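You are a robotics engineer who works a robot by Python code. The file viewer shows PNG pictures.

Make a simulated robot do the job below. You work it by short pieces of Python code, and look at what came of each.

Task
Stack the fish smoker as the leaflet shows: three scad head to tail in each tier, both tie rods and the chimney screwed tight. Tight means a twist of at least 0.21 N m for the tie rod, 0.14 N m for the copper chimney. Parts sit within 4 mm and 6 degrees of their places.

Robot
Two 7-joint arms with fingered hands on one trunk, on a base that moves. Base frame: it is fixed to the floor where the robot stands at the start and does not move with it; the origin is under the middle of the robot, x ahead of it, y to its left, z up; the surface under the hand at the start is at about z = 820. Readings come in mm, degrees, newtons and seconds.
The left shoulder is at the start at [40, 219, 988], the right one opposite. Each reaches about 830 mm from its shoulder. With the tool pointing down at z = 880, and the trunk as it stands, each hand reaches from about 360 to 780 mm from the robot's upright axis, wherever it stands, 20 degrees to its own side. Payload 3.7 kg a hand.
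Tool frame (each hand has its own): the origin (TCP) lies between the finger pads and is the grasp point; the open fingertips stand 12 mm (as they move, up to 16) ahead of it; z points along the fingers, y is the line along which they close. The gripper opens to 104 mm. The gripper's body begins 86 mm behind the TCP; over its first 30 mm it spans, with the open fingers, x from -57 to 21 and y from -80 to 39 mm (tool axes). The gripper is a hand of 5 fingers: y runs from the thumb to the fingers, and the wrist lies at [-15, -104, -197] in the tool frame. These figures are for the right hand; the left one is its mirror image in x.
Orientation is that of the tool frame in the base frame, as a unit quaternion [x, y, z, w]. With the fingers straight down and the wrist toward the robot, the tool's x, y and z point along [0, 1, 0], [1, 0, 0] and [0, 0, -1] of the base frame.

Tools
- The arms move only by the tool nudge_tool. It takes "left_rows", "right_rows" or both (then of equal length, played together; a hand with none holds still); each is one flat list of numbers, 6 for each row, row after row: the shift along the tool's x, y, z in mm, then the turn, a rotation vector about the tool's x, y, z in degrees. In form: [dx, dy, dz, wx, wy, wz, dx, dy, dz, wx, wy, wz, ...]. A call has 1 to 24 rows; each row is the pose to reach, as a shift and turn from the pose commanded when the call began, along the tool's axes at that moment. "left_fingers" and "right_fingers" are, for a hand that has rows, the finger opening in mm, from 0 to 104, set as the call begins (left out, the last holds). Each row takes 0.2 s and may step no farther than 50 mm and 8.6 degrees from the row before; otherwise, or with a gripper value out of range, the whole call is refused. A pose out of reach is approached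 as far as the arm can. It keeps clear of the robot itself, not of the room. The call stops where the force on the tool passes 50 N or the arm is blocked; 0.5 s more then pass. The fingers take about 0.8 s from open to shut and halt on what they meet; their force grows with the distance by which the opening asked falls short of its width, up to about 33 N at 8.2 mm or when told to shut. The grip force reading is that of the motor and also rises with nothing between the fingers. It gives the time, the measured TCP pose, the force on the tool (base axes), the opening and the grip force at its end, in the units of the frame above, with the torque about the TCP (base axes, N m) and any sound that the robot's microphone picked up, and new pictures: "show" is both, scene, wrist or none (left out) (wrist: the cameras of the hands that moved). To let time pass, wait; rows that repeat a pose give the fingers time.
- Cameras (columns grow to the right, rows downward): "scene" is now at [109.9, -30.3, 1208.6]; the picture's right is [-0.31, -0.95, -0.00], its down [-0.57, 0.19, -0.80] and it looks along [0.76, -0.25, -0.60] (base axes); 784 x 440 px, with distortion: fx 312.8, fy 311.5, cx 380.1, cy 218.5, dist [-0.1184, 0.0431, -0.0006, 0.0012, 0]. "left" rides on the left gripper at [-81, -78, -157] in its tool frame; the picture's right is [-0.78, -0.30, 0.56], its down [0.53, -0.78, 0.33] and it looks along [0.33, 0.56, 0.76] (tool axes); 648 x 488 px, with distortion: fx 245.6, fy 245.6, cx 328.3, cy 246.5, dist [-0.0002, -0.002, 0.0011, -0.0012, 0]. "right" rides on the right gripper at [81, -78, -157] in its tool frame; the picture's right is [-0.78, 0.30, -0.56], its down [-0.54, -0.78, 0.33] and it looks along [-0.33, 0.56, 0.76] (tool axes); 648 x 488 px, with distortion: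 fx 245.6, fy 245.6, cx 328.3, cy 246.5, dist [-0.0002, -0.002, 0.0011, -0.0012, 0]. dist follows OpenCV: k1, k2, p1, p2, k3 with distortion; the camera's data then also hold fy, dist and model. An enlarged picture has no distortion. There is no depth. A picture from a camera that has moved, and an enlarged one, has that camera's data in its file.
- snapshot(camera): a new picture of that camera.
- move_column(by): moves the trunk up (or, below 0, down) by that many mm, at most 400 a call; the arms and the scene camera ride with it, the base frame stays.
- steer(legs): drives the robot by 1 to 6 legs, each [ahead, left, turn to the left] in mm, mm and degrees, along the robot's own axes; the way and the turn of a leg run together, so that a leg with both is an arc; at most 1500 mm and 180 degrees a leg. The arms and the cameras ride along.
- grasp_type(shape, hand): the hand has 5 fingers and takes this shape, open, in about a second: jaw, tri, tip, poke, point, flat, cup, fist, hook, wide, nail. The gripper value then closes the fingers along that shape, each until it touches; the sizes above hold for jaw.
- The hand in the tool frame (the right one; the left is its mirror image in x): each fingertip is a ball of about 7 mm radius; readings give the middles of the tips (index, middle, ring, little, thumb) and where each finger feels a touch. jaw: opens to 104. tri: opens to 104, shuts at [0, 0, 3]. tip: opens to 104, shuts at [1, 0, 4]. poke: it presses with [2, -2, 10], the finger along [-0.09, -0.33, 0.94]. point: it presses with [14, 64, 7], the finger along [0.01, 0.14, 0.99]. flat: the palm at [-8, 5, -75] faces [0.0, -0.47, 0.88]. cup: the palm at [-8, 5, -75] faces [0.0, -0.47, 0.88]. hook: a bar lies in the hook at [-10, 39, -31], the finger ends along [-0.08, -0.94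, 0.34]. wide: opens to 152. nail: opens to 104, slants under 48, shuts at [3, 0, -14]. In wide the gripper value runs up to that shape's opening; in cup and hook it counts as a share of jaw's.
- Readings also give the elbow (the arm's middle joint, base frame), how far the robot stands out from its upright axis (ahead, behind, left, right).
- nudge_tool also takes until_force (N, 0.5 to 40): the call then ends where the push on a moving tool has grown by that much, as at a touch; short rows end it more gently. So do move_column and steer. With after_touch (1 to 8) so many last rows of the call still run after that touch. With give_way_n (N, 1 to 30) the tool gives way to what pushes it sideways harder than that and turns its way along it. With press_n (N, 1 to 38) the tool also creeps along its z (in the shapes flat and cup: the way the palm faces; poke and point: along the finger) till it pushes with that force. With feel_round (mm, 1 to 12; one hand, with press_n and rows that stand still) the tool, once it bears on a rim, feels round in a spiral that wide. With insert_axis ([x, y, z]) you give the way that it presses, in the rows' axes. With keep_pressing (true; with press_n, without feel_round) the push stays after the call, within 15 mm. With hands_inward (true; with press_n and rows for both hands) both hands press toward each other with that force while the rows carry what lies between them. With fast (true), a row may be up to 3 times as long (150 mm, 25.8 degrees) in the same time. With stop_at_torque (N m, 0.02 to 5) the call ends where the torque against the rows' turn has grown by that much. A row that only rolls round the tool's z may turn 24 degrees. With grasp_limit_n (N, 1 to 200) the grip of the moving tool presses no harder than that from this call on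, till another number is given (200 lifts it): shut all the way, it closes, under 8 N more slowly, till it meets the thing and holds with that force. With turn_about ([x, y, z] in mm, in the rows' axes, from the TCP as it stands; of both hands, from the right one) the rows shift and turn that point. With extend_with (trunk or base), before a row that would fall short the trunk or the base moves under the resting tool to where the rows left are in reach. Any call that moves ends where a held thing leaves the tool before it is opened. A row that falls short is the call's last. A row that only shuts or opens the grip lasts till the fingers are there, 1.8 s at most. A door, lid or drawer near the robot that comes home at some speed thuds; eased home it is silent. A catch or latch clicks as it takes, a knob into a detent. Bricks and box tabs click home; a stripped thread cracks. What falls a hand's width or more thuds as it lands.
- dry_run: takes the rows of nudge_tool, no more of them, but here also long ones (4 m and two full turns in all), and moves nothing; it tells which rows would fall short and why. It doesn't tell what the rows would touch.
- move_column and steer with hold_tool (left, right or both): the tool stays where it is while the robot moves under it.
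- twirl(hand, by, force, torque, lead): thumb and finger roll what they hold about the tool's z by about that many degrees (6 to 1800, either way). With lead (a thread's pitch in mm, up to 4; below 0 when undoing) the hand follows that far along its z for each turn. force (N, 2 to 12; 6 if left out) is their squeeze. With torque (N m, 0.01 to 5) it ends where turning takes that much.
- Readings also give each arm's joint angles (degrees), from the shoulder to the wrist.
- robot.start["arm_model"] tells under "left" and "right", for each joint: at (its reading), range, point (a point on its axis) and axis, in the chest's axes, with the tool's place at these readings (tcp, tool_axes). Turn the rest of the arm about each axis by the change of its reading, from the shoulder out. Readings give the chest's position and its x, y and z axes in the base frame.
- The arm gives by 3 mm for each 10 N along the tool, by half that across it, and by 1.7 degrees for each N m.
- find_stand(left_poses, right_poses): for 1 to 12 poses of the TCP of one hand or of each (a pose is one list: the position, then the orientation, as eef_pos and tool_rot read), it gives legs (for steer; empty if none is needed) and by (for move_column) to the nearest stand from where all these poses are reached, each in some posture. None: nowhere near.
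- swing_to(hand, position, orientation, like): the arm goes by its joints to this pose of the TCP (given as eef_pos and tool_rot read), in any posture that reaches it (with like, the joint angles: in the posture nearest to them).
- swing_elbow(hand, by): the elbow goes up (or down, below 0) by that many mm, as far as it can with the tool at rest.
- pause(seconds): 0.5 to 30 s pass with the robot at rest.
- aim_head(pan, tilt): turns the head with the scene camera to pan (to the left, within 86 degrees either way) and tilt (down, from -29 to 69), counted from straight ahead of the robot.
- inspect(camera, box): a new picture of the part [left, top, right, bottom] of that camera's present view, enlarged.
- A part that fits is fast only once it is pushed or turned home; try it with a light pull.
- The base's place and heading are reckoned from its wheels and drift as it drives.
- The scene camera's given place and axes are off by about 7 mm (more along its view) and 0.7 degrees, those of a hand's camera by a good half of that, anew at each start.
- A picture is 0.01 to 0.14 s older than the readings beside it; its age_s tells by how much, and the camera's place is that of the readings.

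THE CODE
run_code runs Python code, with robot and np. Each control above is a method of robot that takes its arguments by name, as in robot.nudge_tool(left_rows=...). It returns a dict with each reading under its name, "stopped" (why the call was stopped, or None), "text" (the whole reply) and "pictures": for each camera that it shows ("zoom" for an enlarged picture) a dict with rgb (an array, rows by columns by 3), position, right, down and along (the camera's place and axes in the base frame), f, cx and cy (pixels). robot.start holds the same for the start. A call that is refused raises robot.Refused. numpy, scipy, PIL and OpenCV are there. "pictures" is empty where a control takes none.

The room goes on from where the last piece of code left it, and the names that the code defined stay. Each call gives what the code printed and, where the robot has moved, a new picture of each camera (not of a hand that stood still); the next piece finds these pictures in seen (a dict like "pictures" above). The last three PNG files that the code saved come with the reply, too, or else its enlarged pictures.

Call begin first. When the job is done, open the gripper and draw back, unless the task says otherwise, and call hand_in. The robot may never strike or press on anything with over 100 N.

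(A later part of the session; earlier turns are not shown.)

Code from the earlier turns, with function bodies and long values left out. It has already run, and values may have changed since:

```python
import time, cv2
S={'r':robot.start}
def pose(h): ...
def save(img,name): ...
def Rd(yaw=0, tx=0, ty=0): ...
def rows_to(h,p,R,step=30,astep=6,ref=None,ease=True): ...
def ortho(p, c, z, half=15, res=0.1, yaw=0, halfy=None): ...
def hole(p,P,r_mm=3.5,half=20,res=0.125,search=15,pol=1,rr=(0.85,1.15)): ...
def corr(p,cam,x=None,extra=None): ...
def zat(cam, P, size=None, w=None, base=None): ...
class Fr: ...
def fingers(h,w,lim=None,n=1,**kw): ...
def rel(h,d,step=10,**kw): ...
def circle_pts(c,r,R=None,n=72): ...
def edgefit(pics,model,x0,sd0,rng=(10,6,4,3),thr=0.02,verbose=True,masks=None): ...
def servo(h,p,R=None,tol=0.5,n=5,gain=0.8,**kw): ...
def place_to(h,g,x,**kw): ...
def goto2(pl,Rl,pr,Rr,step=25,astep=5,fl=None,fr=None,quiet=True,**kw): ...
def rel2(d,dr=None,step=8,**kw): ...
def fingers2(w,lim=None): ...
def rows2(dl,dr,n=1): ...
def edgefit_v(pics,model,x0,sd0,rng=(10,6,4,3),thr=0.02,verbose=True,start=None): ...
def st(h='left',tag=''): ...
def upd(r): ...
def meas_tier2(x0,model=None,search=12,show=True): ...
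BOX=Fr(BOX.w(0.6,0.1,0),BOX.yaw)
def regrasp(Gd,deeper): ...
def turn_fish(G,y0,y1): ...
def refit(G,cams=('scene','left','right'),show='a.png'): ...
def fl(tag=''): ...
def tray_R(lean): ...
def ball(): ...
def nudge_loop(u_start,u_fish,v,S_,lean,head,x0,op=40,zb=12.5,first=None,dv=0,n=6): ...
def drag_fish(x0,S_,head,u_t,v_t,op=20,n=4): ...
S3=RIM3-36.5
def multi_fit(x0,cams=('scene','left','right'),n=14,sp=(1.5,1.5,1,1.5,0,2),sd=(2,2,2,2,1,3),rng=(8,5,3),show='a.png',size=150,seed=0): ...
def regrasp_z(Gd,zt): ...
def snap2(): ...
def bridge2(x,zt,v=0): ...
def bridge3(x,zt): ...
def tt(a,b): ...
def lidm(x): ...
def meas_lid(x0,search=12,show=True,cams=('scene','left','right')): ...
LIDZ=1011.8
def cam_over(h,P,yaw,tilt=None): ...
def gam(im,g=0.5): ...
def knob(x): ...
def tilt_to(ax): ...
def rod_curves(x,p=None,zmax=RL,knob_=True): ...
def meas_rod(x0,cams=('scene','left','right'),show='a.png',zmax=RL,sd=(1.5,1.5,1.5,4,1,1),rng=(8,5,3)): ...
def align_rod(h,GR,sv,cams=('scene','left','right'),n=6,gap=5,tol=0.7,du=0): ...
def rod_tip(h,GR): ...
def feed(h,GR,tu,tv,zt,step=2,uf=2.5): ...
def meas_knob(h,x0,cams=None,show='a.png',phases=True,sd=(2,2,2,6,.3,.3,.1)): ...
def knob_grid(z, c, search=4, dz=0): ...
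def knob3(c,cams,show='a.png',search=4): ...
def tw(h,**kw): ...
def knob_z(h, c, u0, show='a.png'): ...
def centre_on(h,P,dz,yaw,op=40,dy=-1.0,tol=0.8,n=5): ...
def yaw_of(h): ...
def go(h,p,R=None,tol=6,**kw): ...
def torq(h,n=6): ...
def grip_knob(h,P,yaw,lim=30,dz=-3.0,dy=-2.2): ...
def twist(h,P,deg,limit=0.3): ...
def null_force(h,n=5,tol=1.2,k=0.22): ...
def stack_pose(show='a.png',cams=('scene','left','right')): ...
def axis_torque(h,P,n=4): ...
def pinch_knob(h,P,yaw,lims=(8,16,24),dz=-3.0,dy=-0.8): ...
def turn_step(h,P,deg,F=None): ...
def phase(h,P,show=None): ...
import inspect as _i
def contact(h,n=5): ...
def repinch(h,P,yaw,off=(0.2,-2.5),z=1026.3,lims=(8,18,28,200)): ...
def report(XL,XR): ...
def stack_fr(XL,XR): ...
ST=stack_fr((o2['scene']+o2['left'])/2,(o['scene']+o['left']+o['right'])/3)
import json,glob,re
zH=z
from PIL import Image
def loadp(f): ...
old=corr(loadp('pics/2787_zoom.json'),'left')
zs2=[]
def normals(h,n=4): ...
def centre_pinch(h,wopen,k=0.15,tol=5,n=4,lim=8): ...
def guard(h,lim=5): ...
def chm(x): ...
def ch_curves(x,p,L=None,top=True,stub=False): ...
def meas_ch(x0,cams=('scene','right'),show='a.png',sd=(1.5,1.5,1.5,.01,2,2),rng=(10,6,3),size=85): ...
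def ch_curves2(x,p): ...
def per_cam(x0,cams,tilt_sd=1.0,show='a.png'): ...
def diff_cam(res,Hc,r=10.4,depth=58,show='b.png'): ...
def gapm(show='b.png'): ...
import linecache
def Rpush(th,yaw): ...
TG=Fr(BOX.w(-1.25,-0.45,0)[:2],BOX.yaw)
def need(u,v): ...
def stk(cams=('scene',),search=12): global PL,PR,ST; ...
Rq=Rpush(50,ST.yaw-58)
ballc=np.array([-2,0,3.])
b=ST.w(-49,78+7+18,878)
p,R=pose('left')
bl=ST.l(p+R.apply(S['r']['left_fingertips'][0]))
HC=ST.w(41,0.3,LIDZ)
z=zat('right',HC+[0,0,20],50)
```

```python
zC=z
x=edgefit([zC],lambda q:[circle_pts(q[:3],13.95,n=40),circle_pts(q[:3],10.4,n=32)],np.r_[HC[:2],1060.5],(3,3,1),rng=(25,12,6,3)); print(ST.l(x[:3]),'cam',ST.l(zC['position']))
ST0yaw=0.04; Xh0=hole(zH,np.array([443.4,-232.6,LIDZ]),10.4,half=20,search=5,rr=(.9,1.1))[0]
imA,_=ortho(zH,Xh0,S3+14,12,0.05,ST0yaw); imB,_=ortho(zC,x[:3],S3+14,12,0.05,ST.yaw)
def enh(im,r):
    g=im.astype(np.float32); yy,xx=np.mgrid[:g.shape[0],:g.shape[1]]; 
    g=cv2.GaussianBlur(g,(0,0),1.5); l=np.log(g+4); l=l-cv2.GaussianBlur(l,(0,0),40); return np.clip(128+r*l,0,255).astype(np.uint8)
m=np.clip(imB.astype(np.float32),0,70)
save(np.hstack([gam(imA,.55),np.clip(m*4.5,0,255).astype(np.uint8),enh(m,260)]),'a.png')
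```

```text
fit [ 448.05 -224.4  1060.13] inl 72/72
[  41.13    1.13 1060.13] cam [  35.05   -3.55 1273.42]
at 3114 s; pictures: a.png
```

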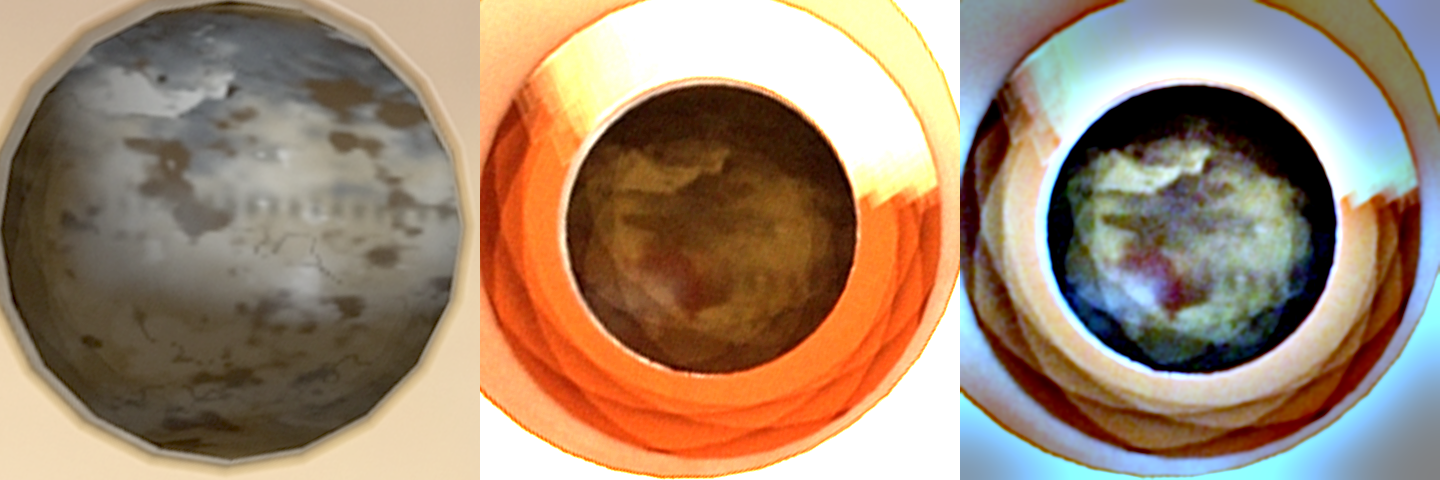

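```python
def thru(u,v,zp,n=4,half=16,zc=1268):
    cam_over('right',ST.w(41+u,v,zc),83)
    zs=[zat('right',HC+[0,0,25],50) for k in range(n)]; z=dict(zs[0])
    x=edgefit([z],lambda q:[circle_pts(q[:3],13.95,n=40),circle_pts(q[:3],10.4,n=32)],np.r_[HC[:2],1060.2],(3,3,.3),rng=(25,12,6,3),verbose=False)
    ims=[ortho(q,x[:3],zp,half,0.07,ST.yaw)[0].astype(np.float32) for q in zs]
    print(u,v,'axis',ST.l(x[:3]),'cam',ST.l(z['position'])); return np.mean(ims,0),zs,x
def show_dark(im,k=5.0):
    g=cv2.GaussianBlur(im,(0,0),1.2); o=(255*np.clip(g*k/255,0,1)**0.8).astype(np.uint8); n=o.shape[0]
    for t in range(-15,16,5):
        y=int(round(n/2-t/0.07)); cv2.line(o,(0,y),(14,y),(0,255,0),1); cv2.putText(o,str(t),(16,y+4),cv2.FONT_HERSHEY_SIMPLEX,.4,(0,200,0),1)
    return o
A=[thru(u,0,S3+7) for u in (-48,-30)]
save(np.hstack([show_dark(a[0],7) for a in A]),'a.png')
```

```text
right at [ 491.6 -154.7 1109.1] err [ 1.56 -2.46 -1.9 ] ang 0.38 q [94.8, 17.4, -82.2, 72.0, -71.0, 67.4, 150.1] F [0.0, -0.7, -0.2]
right servo n=2 err [-1.74 -0.06 -0.3 ] ang 0.50
-48 0 axis [  41.65    0.58 1060.27] cam [ -12.84   -2.22 1273.06]
right servo n=2 err [ 0.09 -0.62 -0.7 ] ang 0.16
-30 0 axis [  41.18    0.03 1060.29] cam [   7.65   -5.05 1271.42]
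at 3120 s; pictures: scene, right, a.png
```

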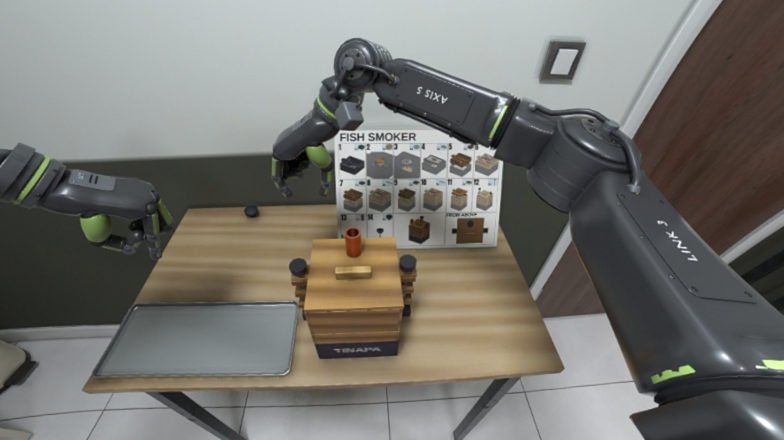

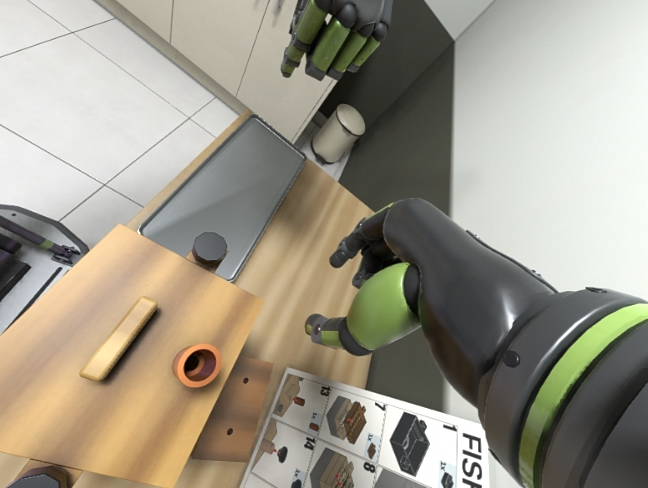

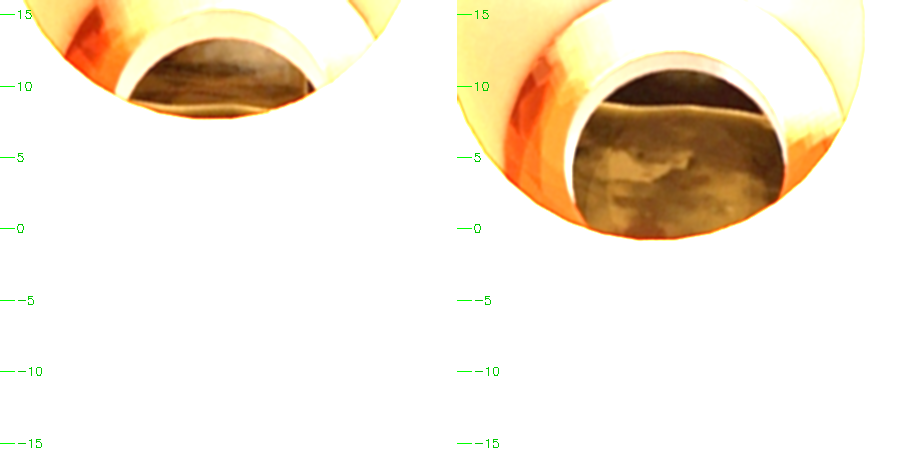

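```python
B=[thru(-42,24,S3+3),thru(52,0,S3+7),thru(36,0,S3+7)]
save(np.hstack([show_dark(a[0],9) for a in B]),'a.png')
imo=[]
for z_,yaw in zip(zs2,(0.04,0.04)):
    Xh_=hole(z_,np.array([443.4,-232.6,LIDZ]),10.4,half=20,search=5,rr=(.9,1.1))[0]; imo.append(show_dark(ortho(z_,Xh_,S3+7,16,0.07,yaw)[0].astype(np.float32),2.0))
save(np.hstack(imo),'b.png')
```

```text
right servo n=2 err [-0.45  1.13 -0.1 ] ang 0.52
-42 24 axis [  40.61    0.22 1060.34] cam [  -4.49   19.35 1273.25]
right servo n=2 err [-0.92  0.16  0.3 ] ang 0.20
52 0 axis [  40.44    1.44 1060.27] cam [  88.57   -1.97 1272.54]
right at [ 570.8 -162.5 1112.1] err [-2.87 -0.5   0.9 ] ang 0.16 q [95.1, 3.5, -79.8, 36.4, -67.3, 76.1, 129.4] F [0.5, 0.2, -0.3]
right servo n=2 err [ 1.06 -0.15 -0.1 ] ang 0.40
36 0 axis [  42.84    1.46 1060.03] cam [  75.32   -3.8  1269.93]
at 3130 s; pictures: scene, right, a.png, b.png
```

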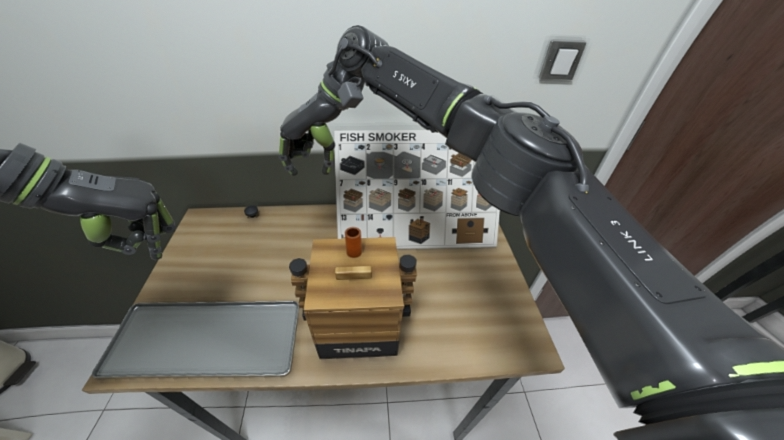

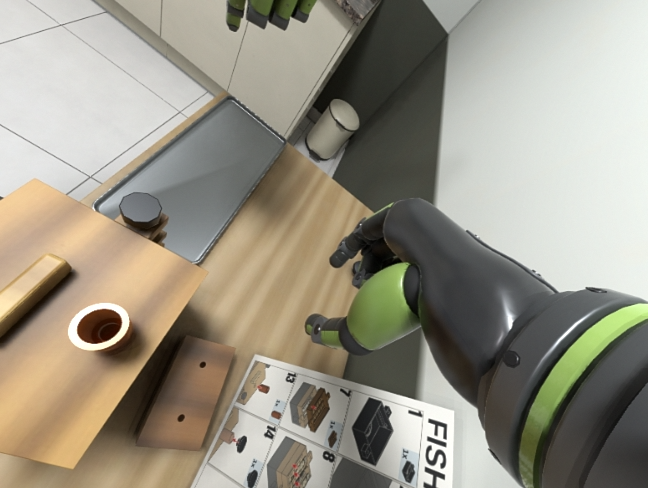

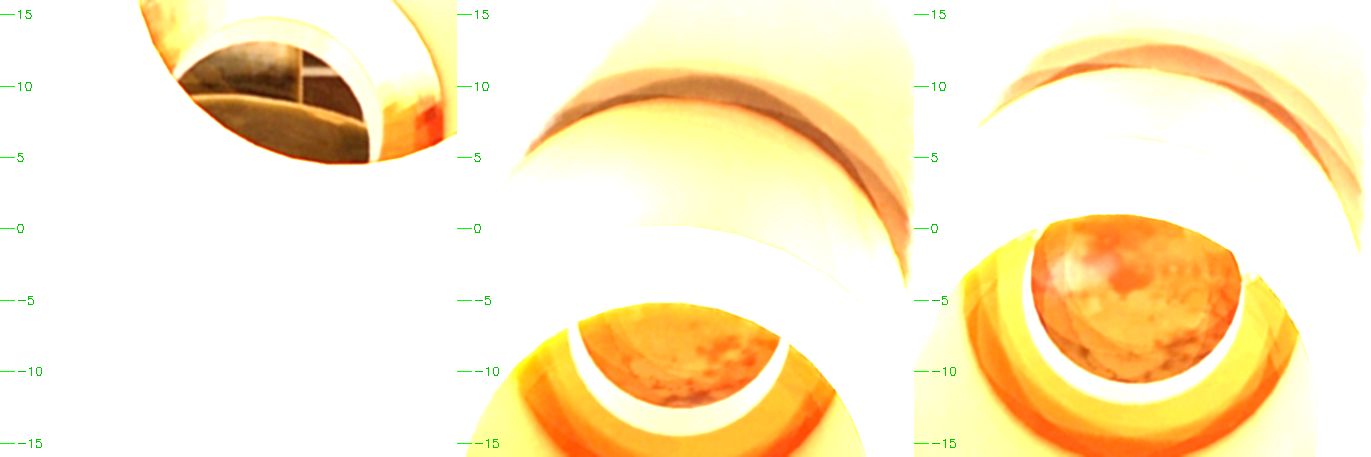

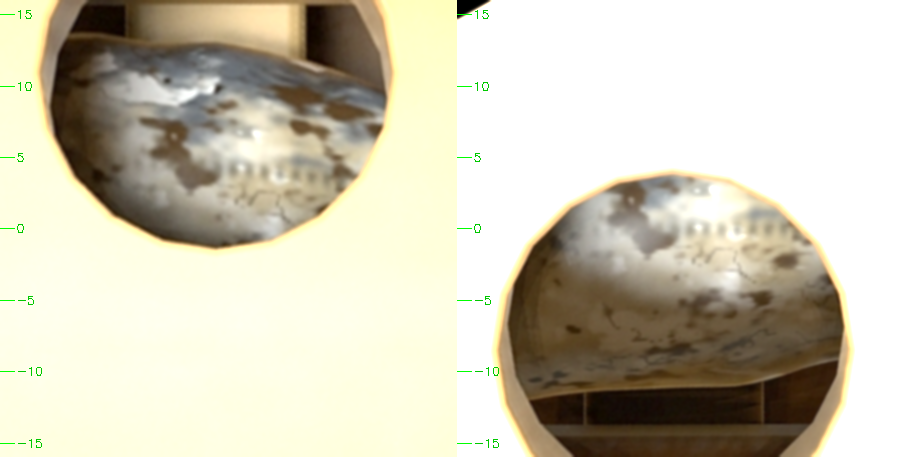

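```python
fs=sorted(glob.glob('pics/*.json'),key=lambda f:int(re.findall(r'\d+',f)[0]))
Hold=np.array([443.4,-232.6,LIDZ]); cand=[]
for f in fs:
    n=int(re.findall(r'\d+',f)[0])
    if n<4200 or n>4760: continue
    p=json.load(open(f)); d=Hold-np.array(p['position']); X=np.array([d@p['right'],d@p['down'],d@p['along']])
    if X[2]<=0: continue
    u=p['f']*X[0]/X[2]+p['cx']; v=p['f']*X[1]/X[2]+p['cy']; tilt=np.degrees(np.arccos(-d[2]/np.linalg.norm(d)))
    if 20<u<630 and 20<v<430 and tilt<43 and p['f']/X[2]>2: cand.append((f,round(p['f']/X[2],1),round(tilt),np.round(-d).tolist()))
for c in cand: print(c)
```

```text
('pics/4201_zoom.json', np.float64(10.2), 14, [53.0, 2.0, 211.0])
('pics/4212_zoom.json', np.float64(3.2), 41, [-374.0, 25.0, 432.0])
('pics/4223_zoom.json', np.float64(3.3), 41, [-374.0, 25.0, 432.0])
('pics/4326_zoom.json', np.float64(3.3), 41, [-371.0, 24.0, 433.0])
('pics/4466_zoom.json', np.float64(3.3), 41, [-371.0, 24.0, 433.0])
('pics/4555_zoom.json', np.float64(3.3), 40, [-371.0, 24.0, 437.0])
('pics/4624_zoom.json', np.float64(4.5), 24, [-80.0, -83.0, 259.0])
('pics/4631_zoom.json', np.float64(4.8), 25, [-82.0, -77.0, 240.0])
('pics/4638_zoom.json', np.float64(3.3), 41, [-370.0, 25.0, 432.0])
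('pics/4642_zoom.json', np.float64(3.7), 25, [-82.0, -77.0, 240.0])
('pics/4649_zoom.json', np.float64(3.3), 41, [-370.0, 25.0, 432.0])
('pics/4653_zoom.json', np.float64(3.8), 26, [-81.0, -82.0, 231.0])
('pics/4664_zoom.json', np.float64(3.3), 41, [-370.0, 25.0, 432.0])
('pics/4671_zoom.json', np.float64(3.3), 41, [-370.0, 25.0, 432.0])
('pics/4675_zoom.json', np.float64(4.0), 29, [-80.0, -81.0, 204.0])
('pics/4717_zoom.json', np.float64(3.3), 41, [-370.0, 25.0, 432.0])
('pics/4721_zoom.json', np.float64(4.0), 25, [-43.0, -104.0, 241.0])
at 3130 s; pictures: none, as the robot has not moved
```

```python
imo=[]
for n in (4624,4631):
    z_=corr(loadp('pics/%d_zoom.json'%n),'right')
    h=edgefit([z_],lambda q:[circle_pts(q[:3],10.4,n=40)],Hold,(3,3,.1),rng=(14,8,4),thr=0.04)
    im=ortho(z_,h,S3+7,28,0.1,0.04)[0].astype(np.float32); o=(255*np.clip(im*2.5/255,0,1)**0.7).astype(np.uint8)
    for t in range(-25,26,5):
        y=int(round(280-t/0.1)); cv2.line(o,(0,y),(14,y),(0,255,0),1); cv2.putText(o,str(t),(16,y+4),cv2.FONT_HERSHEY_SIMPLEX,.4,(0,160,0),1)
    imo.append(o)
imo.append(cv2.resize(ortho(old,BOX.w(41.2,-0.3,0),S3+7,28,0.1,BOX.yaw)[0],(560,560)))
save(np.hstack(imo),'a.png')
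```

```text
fit [ 443.43 -233.48 1011.8 ] inl 38/40
fit [ 442.43 -232.06 1011.8 ] inl 21/40
at 3130 s; pictures: a.png
```

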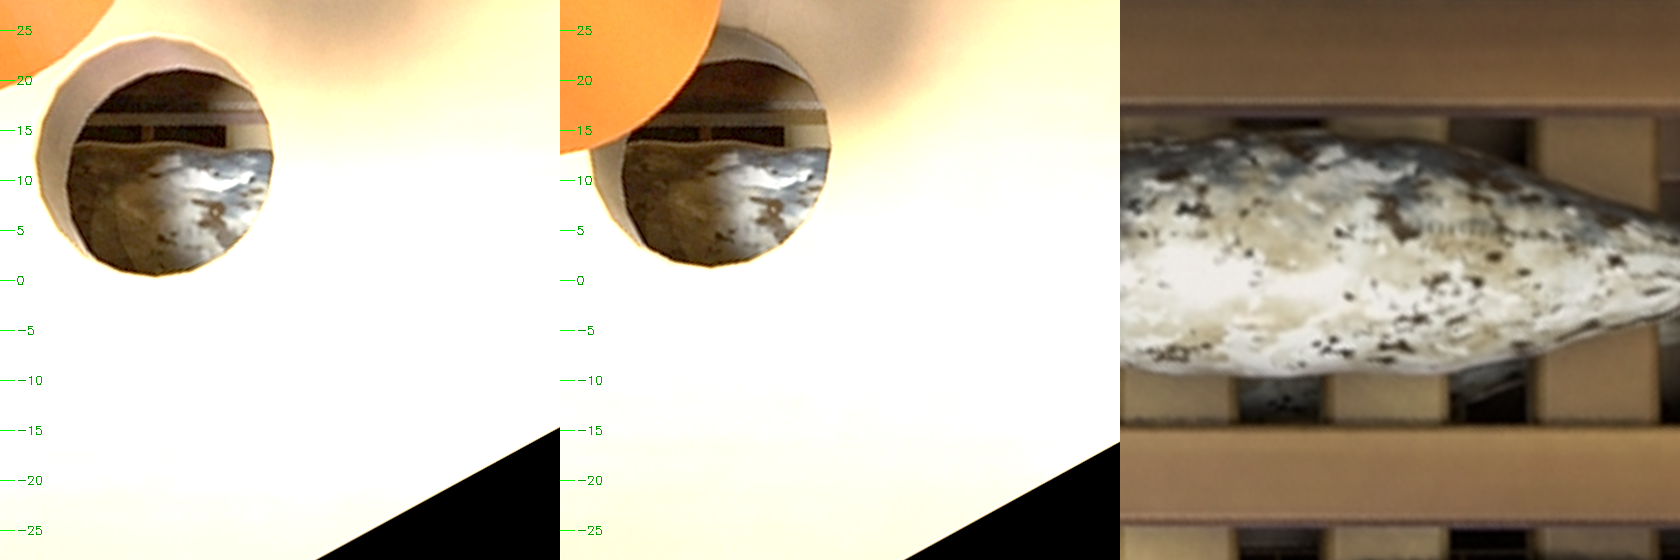

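```python
idx={}
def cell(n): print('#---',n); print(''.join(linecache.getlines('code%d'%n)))
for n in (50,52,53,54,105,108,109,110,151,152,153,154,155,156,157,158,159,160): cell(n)
```

```text
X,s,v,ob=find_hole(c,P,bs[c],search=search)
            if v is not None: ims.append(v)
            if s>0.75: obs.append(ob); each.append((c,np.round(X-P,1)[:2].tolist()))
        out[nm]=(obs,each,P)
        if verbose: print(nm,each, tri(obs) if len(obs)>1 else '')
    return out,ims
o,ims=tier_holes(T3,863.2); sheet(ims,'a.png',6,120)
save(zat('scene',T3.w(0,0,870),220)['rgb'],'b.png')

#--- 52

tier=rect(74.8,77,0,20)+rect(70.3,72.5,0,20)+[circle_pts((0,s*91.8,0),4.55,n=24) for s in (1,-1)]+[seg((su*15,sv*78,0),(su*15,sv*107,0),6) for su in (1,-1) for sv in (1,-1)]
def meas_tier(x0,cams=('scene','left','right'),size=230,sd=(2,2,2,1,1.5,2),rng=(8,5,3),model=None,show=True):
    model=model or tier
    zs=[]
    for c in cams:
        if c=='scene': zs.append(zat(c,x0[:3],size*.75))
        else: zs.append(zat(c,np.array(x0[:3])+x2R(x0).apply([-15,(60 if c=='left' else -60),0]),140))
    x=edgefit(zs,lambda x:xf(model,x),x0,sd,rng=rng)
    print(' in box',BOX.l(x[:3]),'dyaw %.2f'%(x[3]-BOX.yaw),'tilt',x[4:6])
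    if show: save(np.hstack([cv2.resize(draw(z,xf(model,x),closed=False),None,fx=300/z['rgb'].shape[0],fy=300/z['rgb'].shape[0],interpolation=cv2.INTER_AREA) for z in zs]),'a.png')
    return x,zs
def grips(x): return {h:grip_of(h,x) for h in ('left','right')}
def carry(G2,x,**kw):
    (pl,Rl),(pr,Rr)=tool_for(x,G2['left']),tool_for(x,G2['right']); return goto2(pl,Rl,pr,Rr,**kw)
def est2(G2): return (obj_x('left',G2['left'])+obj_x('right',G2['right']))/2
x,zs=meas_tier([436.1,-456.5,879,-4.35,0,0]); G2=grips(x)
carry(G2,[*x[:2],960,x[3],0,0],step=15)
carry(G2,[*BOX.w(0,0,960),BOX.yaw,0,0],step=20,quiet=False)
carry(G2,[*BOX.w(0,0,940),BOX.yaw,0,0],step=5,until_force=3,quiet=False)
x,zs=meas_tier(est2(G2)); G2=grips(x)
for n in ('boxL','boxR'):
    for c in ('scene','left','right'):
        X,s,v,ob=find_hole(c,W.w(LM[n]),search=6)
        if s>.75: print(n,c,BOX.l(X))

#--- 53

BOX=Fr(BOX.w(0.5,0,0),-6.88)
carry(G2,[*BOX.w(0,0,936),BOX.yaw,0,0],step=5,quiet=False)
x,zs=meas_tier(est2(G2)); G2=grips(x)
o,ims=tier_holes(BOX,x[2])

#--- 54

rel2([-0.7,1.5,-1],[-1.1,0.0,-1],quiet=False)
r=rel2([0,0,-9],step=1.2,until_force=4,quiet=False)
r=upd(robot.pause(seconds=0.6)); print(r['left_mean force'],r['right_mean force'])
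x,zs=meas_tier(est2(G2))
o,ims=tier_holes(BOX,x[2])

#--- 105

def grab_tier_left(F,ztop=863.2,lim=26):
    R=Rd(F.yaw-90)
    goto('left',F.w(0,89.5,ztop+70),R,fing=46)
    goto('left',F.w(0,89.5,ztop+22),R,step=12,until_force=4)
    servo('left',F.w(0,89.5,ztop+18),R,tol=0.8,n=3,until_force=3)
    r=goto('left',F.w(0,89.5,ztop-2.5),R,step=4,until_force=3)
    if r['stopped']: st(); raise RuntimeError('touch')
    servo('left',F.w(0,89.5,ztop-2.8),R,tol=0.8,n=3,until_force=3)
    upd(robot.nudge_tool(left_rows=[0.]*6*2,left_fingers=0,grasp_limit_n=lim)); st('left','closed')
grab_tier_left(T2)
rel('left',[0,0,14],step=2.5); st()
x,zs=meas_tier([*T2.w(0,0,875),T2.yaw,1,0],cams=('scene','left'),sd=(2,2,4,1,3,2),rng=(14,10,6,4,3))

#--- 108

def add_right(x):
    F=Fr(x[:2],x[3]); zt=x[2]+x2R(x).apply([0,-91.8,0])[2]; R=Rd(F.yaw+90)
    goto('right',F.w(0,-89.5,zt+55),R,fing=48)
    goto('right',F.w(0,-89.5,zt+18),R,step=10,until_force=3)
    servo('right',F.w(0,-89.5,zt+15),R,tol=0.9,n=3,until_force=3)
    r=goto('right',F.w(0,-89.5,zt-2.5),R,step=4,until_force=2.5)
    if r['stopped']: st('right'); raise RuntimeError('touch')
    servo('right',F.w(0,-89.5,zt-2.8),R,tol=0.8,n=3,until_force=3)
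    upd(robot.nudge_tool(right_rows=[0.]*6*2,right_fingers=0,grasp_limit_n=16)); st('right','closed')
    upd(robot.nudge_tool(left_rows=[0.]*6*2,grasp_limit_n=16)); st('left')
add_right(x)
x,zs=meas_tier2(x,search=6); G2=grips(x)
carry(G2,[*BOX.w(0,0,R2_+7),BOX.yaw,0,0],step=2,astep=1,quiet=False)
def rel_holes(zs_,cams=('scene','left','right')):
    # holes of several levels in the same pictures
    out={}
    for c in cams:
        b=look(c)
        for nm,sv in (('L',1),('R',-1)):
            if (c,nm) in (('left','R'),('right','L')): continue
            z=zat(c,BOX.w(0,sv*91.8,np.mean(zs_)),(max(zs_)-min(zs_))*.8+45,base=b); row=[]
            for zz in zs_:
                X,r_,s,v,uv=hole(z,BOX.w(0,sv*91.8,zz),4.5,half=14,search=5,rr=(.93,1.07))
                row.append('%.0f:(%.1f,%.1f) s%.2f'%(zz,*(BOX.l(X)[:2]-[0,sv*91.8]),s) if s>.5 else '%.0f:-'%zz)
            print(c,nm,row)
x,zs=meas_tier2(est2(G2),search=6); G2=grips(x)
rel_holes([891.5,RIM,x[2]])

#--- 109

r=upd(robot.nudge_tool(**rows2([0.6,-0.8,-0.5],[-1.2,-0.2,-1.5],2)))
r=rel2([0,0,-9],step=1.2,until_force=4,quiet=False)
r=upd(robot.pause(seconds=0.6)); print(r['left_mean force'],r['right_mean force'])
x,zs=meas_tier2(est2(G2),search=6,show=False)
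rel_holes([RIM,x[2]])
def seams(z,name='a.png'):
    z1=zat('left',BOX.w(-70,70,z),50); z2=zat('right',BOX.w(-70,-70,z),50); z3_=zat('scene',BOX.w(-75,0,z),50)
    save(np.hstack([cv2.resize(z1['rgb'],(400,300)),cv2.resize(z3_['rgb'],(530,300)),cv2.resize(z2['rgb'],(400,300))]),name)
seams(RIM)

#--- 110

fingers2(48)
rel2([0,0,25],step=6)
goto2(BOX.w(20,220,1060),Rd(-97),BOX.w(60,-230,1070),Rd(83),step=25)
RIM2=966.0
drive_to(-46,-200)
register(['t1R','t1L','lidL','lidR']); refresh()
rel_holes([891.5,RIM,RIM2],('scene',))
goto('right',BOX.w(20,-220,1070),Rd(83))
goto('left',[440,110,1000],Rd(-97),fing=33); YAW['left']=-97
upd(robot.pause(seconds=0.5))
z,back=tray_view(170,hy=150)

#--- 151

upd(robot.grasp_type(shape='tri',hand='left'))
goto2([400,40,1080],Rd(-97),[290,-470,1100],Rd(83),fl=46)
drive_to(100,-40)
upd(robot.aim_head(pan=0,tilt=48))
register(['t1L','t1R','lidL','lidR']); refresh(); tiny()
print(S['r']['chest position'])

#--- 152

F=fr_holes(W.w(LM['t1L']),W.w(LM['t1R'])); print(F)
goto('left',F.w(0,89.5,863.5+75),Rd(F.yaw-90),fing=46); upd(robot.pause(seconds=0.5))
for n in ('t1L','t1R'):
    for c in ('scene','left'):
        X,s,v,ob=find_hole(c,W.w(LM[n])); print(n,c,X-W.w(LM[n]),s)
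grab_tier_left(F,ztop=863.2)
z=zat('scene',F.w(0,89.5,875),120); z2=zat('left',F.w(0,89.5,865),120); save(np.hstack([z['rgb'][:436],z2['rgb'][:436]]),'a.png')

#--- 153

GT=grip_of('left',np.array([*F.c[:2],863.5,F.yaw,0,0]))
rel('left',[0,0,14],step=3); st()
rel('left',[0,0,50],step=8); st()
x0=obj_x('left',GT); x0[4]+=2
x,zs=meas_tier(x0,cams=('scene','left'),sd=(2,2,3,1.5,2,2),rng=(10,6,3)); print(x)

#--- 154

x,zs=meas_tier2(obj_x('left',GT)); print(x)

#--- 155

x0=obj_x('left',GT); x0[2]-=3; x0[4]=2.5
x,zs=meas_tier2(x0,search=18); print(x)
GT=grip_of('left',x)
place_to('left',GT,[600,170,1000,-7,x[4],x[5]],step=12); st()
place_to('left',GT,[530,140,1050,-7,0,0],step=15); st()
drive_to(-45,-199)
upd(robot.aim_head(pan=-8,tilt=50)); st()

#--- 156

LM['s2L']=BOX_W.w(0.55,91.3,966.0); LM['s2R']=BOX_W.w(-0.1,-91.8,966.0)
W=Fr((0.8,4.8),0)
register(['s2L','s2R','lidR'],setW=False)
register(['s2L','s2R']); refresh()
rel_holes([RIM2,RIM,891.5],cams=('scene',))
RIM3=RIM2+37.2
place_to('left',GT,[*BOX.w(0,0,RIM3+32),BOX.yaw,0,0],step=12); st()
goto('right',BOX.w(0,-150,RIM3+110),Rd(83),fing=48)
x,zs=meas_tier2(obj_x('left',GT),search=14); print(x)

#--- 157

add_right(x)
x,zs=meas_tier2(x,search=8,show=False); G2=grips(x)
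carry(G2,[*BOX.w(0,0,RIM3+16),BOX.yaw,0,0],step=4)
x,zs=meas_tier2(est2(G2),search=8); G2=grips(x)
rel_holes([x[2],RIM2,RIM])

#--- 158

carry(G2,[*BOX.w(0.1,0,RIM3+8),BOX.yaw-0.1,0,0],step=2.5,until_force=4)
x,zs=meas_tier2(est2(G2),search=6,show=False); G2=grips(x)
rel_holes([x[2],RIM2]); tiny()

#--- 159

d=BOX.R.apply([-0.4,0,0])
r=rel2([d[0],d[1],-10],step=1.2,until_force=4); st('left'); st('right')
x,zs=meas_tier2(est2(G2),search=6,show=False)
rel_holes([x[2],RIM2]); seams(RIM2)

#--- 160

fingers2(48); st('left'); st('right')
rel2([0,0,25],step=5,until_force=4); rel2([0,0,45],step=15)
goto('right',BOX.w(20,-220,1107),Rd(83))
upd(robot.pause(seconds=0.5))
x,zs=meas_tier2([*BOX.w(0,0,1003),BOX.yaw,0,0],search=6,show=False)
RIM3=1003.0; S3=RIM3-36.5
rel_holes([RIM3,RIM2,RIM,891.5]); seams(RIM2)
at 3130 s; pictures: none, as the robot has not moved
```

```python
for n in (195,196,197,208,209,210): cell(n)
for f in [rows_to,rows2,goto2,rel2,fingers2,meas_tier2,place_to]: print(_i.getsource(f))
cand=[]
for f in fs:
    n=int(re.findall(r'\d+',f)[0])
    if n>1100 or 'zoom' not in f: continue
    p=json.load(open(f)); Pf=np.array([407,-221,860.]); d=Pf-np.array(p['position']); X=np.array([d@p['right'],d@p['down'],d@p['along']])
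    if X[2]<=0: continue
    u=p['f']*X[0]/X[2]+p['cx']; v=p['f']*X[1]/X[2]+p['cy']; tilt=np.degrees(np.arccos(-d[2]/np.linalg.norm(d)))
    if 200<u<500 and 150<v<330 and 1.3<p['f']/X[2]<3.5: cand.append(n)
print(cand)
```

```text
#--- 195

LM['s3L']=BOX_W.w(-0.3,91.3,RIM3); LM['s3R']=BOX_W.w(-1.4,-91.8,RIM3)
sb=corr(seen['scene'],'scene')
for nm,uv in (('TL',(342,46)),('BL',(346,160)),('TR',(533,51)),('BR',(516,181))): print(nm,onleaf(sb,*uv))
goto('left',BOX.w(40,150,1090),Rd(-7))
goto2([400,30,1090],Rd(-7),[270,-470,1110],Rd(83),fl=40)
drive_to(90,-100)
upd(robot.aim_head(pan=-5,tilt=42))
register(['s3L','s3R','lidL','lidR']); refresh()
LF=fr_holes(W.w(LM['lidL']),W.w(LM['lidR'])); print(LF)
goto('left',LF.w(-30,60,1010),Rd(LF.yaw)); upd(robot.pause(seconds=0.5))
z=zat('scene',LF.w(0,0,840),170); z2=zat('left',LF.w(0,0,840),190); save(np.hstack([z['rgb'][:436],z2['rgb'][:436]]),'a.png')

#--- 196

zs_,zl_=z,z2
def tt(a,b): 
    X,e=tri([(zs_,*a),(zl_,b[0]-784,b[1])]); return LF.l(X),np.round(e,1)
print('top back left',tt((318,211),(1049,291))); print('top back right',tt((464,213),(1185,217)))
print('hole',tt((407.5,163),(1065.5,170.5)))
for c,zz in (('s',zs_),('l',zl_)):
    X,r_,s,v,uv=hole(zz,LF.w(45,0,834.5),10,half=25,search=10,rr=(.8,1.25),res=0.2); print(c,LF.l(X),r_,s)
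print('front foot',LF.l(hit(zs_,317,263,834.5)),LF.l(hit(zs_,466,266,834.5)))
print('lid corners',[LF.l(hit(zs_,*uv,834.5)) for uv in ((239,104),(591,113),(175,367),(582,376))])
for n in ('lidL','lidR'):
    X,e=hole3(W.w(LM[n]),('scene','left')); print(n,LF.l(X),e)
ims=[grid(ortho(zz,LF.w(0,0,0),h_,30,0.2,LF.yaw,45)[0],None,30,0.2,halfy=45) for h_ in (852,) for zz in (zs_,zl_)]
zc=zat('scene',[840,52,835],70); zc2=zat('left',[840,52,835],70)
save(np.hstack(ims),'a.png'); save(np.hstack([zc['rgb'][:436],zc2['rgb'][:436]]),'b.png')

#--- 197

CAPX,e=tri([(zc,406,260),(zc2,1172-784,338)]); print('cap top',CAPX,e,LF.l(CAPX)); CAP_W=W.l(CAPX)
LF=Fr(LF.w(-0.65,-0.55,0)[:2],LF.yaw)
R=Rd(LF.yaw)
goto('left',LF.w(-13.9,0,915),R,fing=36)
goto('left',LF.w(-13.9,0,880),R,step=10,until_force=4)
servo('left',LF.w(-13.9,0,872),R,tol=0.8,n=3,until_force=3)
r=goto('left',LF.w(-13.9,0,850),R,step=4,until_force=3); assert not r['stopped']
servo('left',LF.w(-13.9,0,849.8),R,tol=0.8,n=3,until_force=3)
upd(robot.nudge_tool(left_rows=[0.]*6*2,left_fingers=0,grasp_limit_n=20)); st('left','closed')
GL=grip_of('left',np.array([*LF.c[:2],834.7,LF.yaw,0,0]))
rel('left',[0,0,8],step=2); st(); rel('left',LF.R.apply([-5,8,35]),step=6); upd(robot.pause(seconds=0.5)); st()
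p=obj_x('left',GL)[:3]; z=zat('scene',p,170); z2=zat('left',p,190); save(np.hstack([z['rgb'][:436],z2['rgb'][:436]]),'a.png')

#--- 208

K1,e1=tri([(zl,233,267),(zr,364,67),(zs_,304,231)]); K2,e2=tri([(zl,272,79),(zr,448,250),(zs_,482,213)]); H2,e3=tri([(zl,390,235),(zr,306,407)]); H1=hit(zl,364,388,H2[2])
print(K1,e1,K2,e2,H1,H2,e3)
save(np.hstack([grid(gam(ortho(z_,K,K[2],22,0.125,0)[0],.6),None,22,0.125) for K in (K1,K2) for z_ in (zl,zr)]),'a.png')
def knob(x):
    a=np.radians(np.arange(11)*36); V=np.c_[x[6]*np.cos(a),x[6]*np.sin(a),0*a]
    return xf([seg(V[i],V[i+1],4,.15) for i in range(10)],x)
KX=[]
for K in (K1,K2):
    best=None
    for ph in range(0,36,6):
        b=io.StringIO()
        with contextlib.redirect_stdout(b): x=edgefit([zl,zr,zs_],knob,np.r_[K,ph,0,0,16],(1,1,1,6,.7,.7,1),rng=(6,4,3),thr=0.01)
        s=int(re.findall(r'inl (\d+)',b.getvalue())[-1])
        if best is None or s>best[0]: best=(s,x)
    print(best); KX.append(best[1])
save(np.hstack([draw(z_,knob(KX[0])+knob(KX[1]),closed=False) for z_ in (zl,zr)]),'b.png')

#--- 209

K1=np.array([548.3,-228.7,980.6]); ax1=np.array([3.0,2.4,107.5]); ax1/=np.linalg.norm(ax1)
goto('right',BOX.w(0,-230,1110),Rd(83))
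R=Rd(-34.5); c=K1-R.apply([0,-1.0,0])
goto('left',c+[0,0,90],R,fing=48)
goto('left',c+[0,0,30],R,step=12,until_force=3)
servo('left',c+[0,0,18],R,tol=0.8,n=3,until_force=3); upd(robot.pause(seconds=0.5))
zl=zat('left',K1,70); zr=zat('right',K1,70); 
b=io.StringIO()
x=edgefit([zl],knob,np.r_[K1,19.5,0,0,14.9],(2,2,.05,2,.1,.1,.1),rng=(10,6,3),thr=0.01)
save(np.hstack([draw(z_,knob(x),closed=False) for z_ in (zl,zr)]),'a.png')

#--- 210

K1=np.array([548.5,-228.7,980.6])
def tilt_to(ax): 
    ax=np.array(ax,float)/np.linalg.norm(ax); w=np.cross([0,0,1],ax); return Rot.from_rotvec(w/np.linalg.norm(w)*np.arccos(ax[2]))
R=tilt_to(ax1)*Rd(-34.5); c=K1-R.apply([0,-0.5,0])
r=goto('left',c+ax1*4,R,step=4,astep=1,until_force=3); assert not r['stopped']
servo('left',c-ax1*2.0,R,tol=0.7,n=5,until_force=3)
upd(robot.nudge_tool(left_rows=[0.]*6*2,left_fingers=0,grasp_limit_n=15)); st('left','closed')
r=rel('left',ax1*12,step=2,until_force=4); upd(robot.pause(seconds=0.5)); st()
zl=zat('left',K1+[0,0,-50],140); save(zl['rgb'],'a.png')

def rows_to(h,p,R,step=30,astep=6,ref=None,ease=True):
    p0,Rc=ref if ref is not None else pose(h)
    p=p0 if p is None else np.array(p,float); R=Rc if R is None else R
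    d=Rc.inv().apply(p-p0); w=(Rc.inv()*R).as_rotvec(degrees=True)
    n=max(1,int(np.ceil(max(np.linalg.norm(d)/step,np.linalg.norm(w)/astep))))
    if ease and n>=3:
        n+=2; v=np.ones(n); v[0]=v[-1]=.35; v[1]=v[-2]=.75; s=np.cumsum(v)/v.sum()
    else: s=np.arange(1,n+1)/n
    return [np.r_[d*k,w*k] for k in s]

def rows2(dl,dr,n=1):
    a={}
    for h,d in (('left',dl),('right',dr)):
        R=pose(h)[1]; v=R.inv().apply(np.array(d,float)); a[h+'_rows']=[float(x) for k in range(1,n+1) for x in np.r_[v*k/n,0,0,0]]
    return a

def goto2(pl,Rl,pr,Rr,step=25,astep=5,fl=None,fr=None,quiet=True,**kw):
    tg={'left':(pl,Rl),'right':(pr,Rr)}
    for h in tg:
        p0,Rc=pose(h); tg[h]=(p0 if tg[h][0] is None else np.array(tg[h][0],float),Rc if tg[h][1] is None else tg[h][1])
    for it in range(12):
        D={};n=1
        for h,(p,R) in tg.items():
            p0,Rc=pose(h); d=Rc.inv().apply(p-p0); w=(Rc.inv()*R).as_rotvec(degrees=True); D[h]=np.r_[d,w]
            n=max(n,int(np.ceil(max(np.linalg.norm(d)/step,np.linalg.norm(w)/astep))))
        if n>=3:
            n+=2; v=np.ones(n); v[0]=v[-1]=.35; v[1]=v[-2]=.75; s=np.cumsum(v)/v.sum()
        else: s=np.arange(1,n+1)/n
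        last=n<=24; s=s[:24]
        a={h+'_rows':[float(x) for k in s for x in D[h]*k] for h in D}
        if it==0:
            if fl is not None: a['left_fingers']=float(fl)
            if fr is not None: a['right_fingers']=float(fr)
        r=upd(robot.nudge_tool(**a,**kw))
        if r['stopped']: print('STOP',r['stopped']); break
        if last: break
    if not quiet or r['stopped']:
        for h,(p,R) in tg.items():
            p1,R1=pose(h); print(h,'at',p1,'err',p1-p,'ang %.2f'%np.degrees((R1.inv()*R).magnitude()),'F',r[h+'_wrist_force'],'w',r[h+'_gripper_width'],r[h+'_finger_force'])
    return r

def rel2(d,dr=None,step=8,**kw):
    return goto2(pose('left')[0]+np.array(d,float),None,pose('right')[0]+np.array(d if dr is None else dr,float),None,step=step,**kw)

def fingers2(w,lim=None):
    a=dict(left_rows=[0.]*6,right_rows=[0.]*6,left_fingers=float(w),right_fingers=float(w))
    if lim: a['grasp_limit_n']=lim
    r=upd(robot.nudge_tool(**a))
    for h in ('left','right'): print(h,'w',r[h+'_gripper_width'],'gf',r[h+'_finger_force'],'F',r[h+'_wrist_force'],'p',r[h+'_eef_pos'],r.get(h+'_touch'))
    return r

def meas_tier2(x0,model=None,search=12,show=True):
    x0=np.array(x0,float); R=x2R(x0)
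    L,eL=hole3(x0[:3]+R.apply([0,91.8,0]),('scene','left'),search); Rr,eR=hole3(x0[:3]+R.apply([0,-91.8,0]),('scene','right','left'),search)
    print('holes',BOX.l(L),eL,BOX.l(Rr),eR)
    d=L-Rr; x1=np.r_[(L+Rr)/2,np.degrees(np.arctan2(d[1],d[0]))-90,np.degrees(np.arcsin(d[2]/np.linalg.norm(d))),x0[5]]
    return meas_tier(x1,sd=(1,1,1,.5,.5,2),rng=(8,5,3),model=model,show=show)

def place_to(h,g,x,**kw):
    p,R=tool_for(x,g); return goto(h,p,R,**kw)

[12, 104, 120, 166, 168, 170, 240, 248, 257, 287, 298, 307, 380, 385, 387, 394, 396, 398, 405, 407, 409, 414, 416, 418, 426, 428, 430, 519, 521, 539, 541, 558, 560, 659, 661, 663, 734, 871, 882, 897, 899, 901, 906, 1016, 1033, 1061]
at 3130 s; pictures: none, as the robot has not moved
```

```python
def thumb(n,h=300):
    im=np.array(Image.open('pics/%d_zoom.png'%n).convert('RGB')); im=cv2.resize(im,None,fx=h/im.shape[0],fy=h/im.shape[0],interpolation=cv2.INTER_AREA); im=im[:,max(0,(im.shape[1]-398)//2):][:,:398].copy(); cv2.putText(im,str(n),(5,20),cv2.FONT_HERSHEY_SIMPLEX,.6,(255,255,0),2); return gam(im,.75)
save(np.vstack([np.hstack([thumb(n) for n in row]) for row in ((166,168,248,287),(307,387,409,430),(521,560,661,734))]),'a.png')
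```

```text
at 3130 s; pictures: a.png
```

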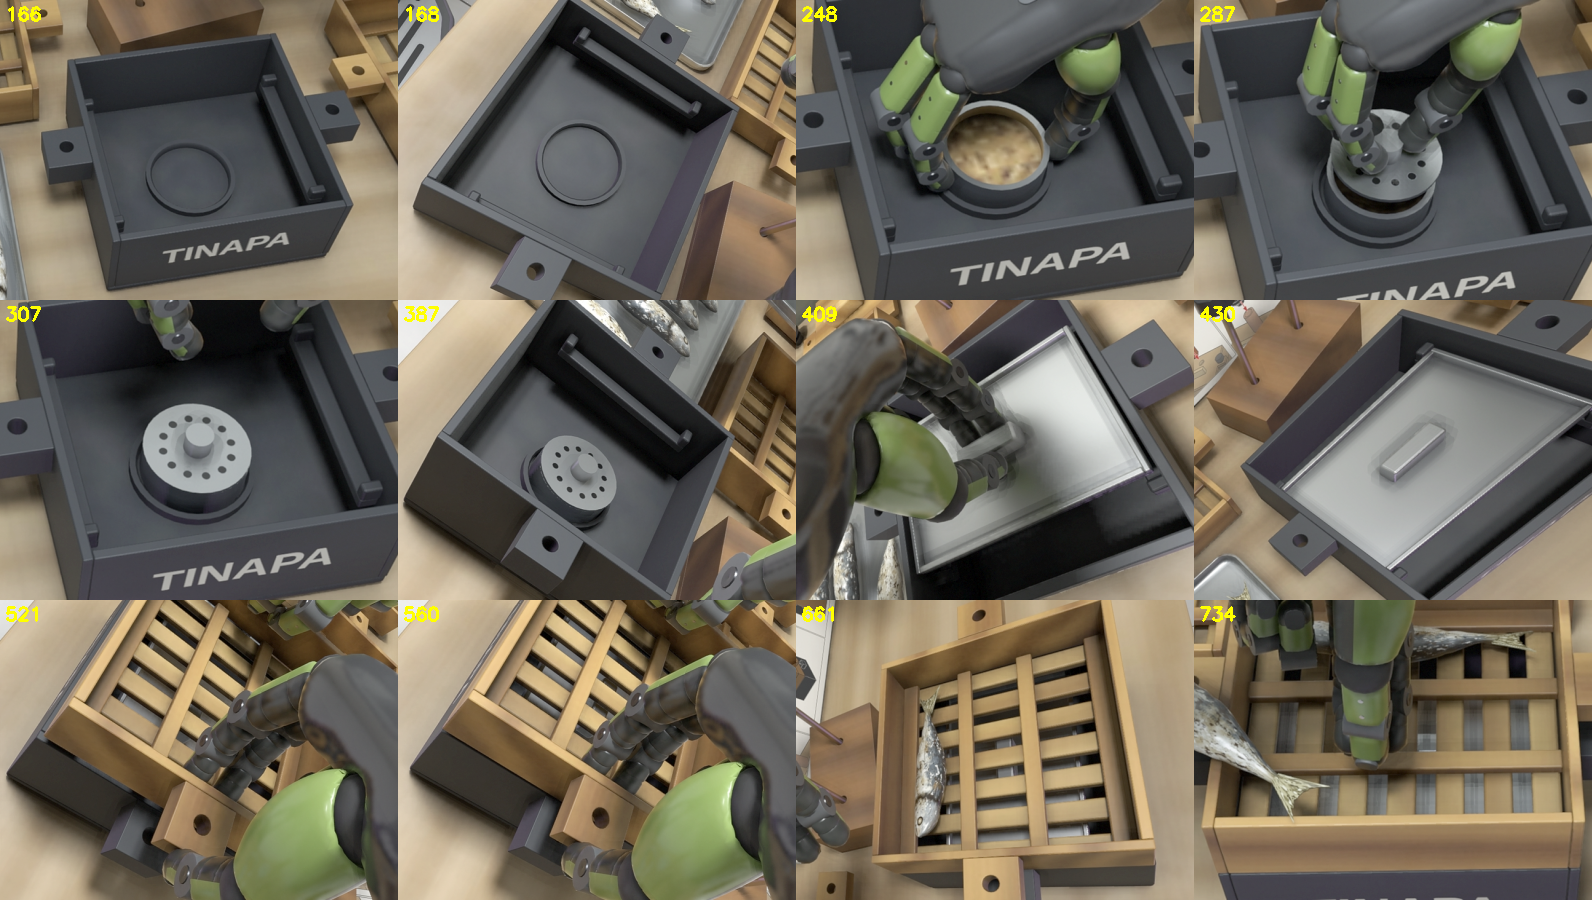

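```python
BOX0=BOX; BOX=Fr(BOX0.w(1.2,0.5,0)[:2],BOX0.yaw); print(BOX)
PC=ST.w(41.2,0.6,1060.2)
go('right',[500,-200,1130],Rd(90)); upd(robot.grasp_type(shape='tri',hand='right')); fingers('right',46,lim=200)
def tri_on(h,P,yaw,dz=-5.7,ws=(17,13.5)):
    R=Rd(yaw); go(h,P+[0,0,28],R,step=15,until_force=3); upd(robot.pause(seconds=0.5))
    z=zat(h,P-[0,0,15],70); x=edgefit_v([z],ch_curves,np.r_[P,0,0,0],(2,2,.3,.01,.01,.01),rng=(14,8,4),thr=0.012); 
    c=x[:3]-R.apply([0.4 if h=='right' else -0.4,0.5,0]); c[2]=P[2]+dz
    go(h,c+[0,0,7],R,step=4,until_force=2); servo(h,c,R,tol=0.6,n=6,until_force=2)
    upd(robot.nudge_tool(**{h+'_rows':[0.]*6*4,h+'_fingers':0},grasp_limit_n=7)); ok,F=guard(h)
    for w in ws:
        upd(robot.nudge_tool(**{h+'_rows':[0.]*6*3,h+'_fingers':w},grasp_limit_n=200)); ok,F=guard(h,3.5)
        if not ok or np.linalg.norm(F)>5: raise RuntimeError('side force')
    p,R=pose(h); return p+R.apply([0.3,-0.5,0]),F
PA,F=tri_on('right',PC,90)
for k in range(10):
    Ta,F=turn_step('right',PA,-5,F if np.linalg.norm(F)>2 else None)
    if np.linalg.norm(F)>6: break
```

```text
Fr(408.38,-220.34,yaw -6.91)
right w 41.3 gf 0.1 F [-0.4, 0.8, -0.2] p [500.7, -198.6, 1129.5] tips [[9.0, 27.2, 2.4], [-8.1, 26.9, 2.7], [-25.2, -7.4, -55.7], [-36.0, -8.8, -62.4], [0.9, -24.4, 2.6]] [] None
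fit [ 447.78 -226.33 1060.12    0.     -0.     -0.  ] inl 102/104
right at [ 446.1 -227.5 1056. ] err [-2.48 -0.84  1.46] ang 0.22 q [87.4, 32.5, -81.7, 89.0, -71.0, 66.0, 143.2] F [-0.9, -0.5, -0.4]
right servo n=5 err [-0.78 -0.27  0.1 ] ang 0.28
  F tool [ 0.   0.5 -0.1] Tz 0.03 [ 447.4 -227.  1054.6] gf 4.2 [[9.2, 16.0], [-0.2, -18.7]]
  F tool [-0.6  0.6  0.4] Tz 0.03 [ 447.4 -227.  1054.4] gf 6.8 [[9.3, 15.3], [-0.7, -18.7]]
  F tool [-0.3  0.2 -0.2] Tz 0.06 [ 447.3 -227.3 1054.3] gf 18.7 [[8.9, 15.5], [0.3, -18.5]]
yaw 94.7 T -0.044 (raw -0.042) F [ 2.8  0.7 -0.2] gf 18.0 tips [[9.6, 14.7], [0.5, -18.1]] 
yaw 99.5 T -0.196 (raw -0.195) F [3.4 1.  0.2] gf 17.7 tips [[8.2, 15.7], [0.5, -18.1]] 
yaw 105.2 T -0.039 (raw -0.043) F [-2.9 -1.8  0.3] gf 16.4 tips [[10.0, 13.9], [-3.5, -17.5]] 
yaw 109.9 T 0.027 (raw 0.028) F [ 0.8 -0.2 -0.1] gf 12.1 tips [[7.9, 13.9], [0.2, -18.8]] 
yaw 114.8 T -0.024 (raw -0.022) F [ 2.4 -1.2 -0.6] gf 16.0 tips [[9.5, 14.1], [0.0, -19.6]] 
yaw 119.5 T -0.034 (raw -0.033) F [ 0.  -2.6  0.5] gf 16.4 tips [[9.5, 14.1], [0.0, -19.6]] 
yaw 124.7 T -0.006 (raw -0.005) F [ 2.2 -1.6  0. ] gf 16.4 tips [[9.5, 14.1], [0.0, -19.6]] 
yaw 129.7 T -0.008 (raw -0.008) F [ 0.1 -0.4 -0.1] gf 15.6 tips [[9.4, 14.6], [1.0, -18.9]] 
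yaw 134.7 T -0.006 (raw -0.007) F [0.1 2.7 0. ] gf 16.6 tips [[8.5, 15.1], [0.1, -18.2]] 
yaw 139.7 T 0.005 (raw 0.005) F [-0.1  1.2  0.2] gf 17.0 tips [[7.8, 15.8], [0.1, -18.2]]
at 3181 s; pictures: scene, right, 5269_zoom.png
```

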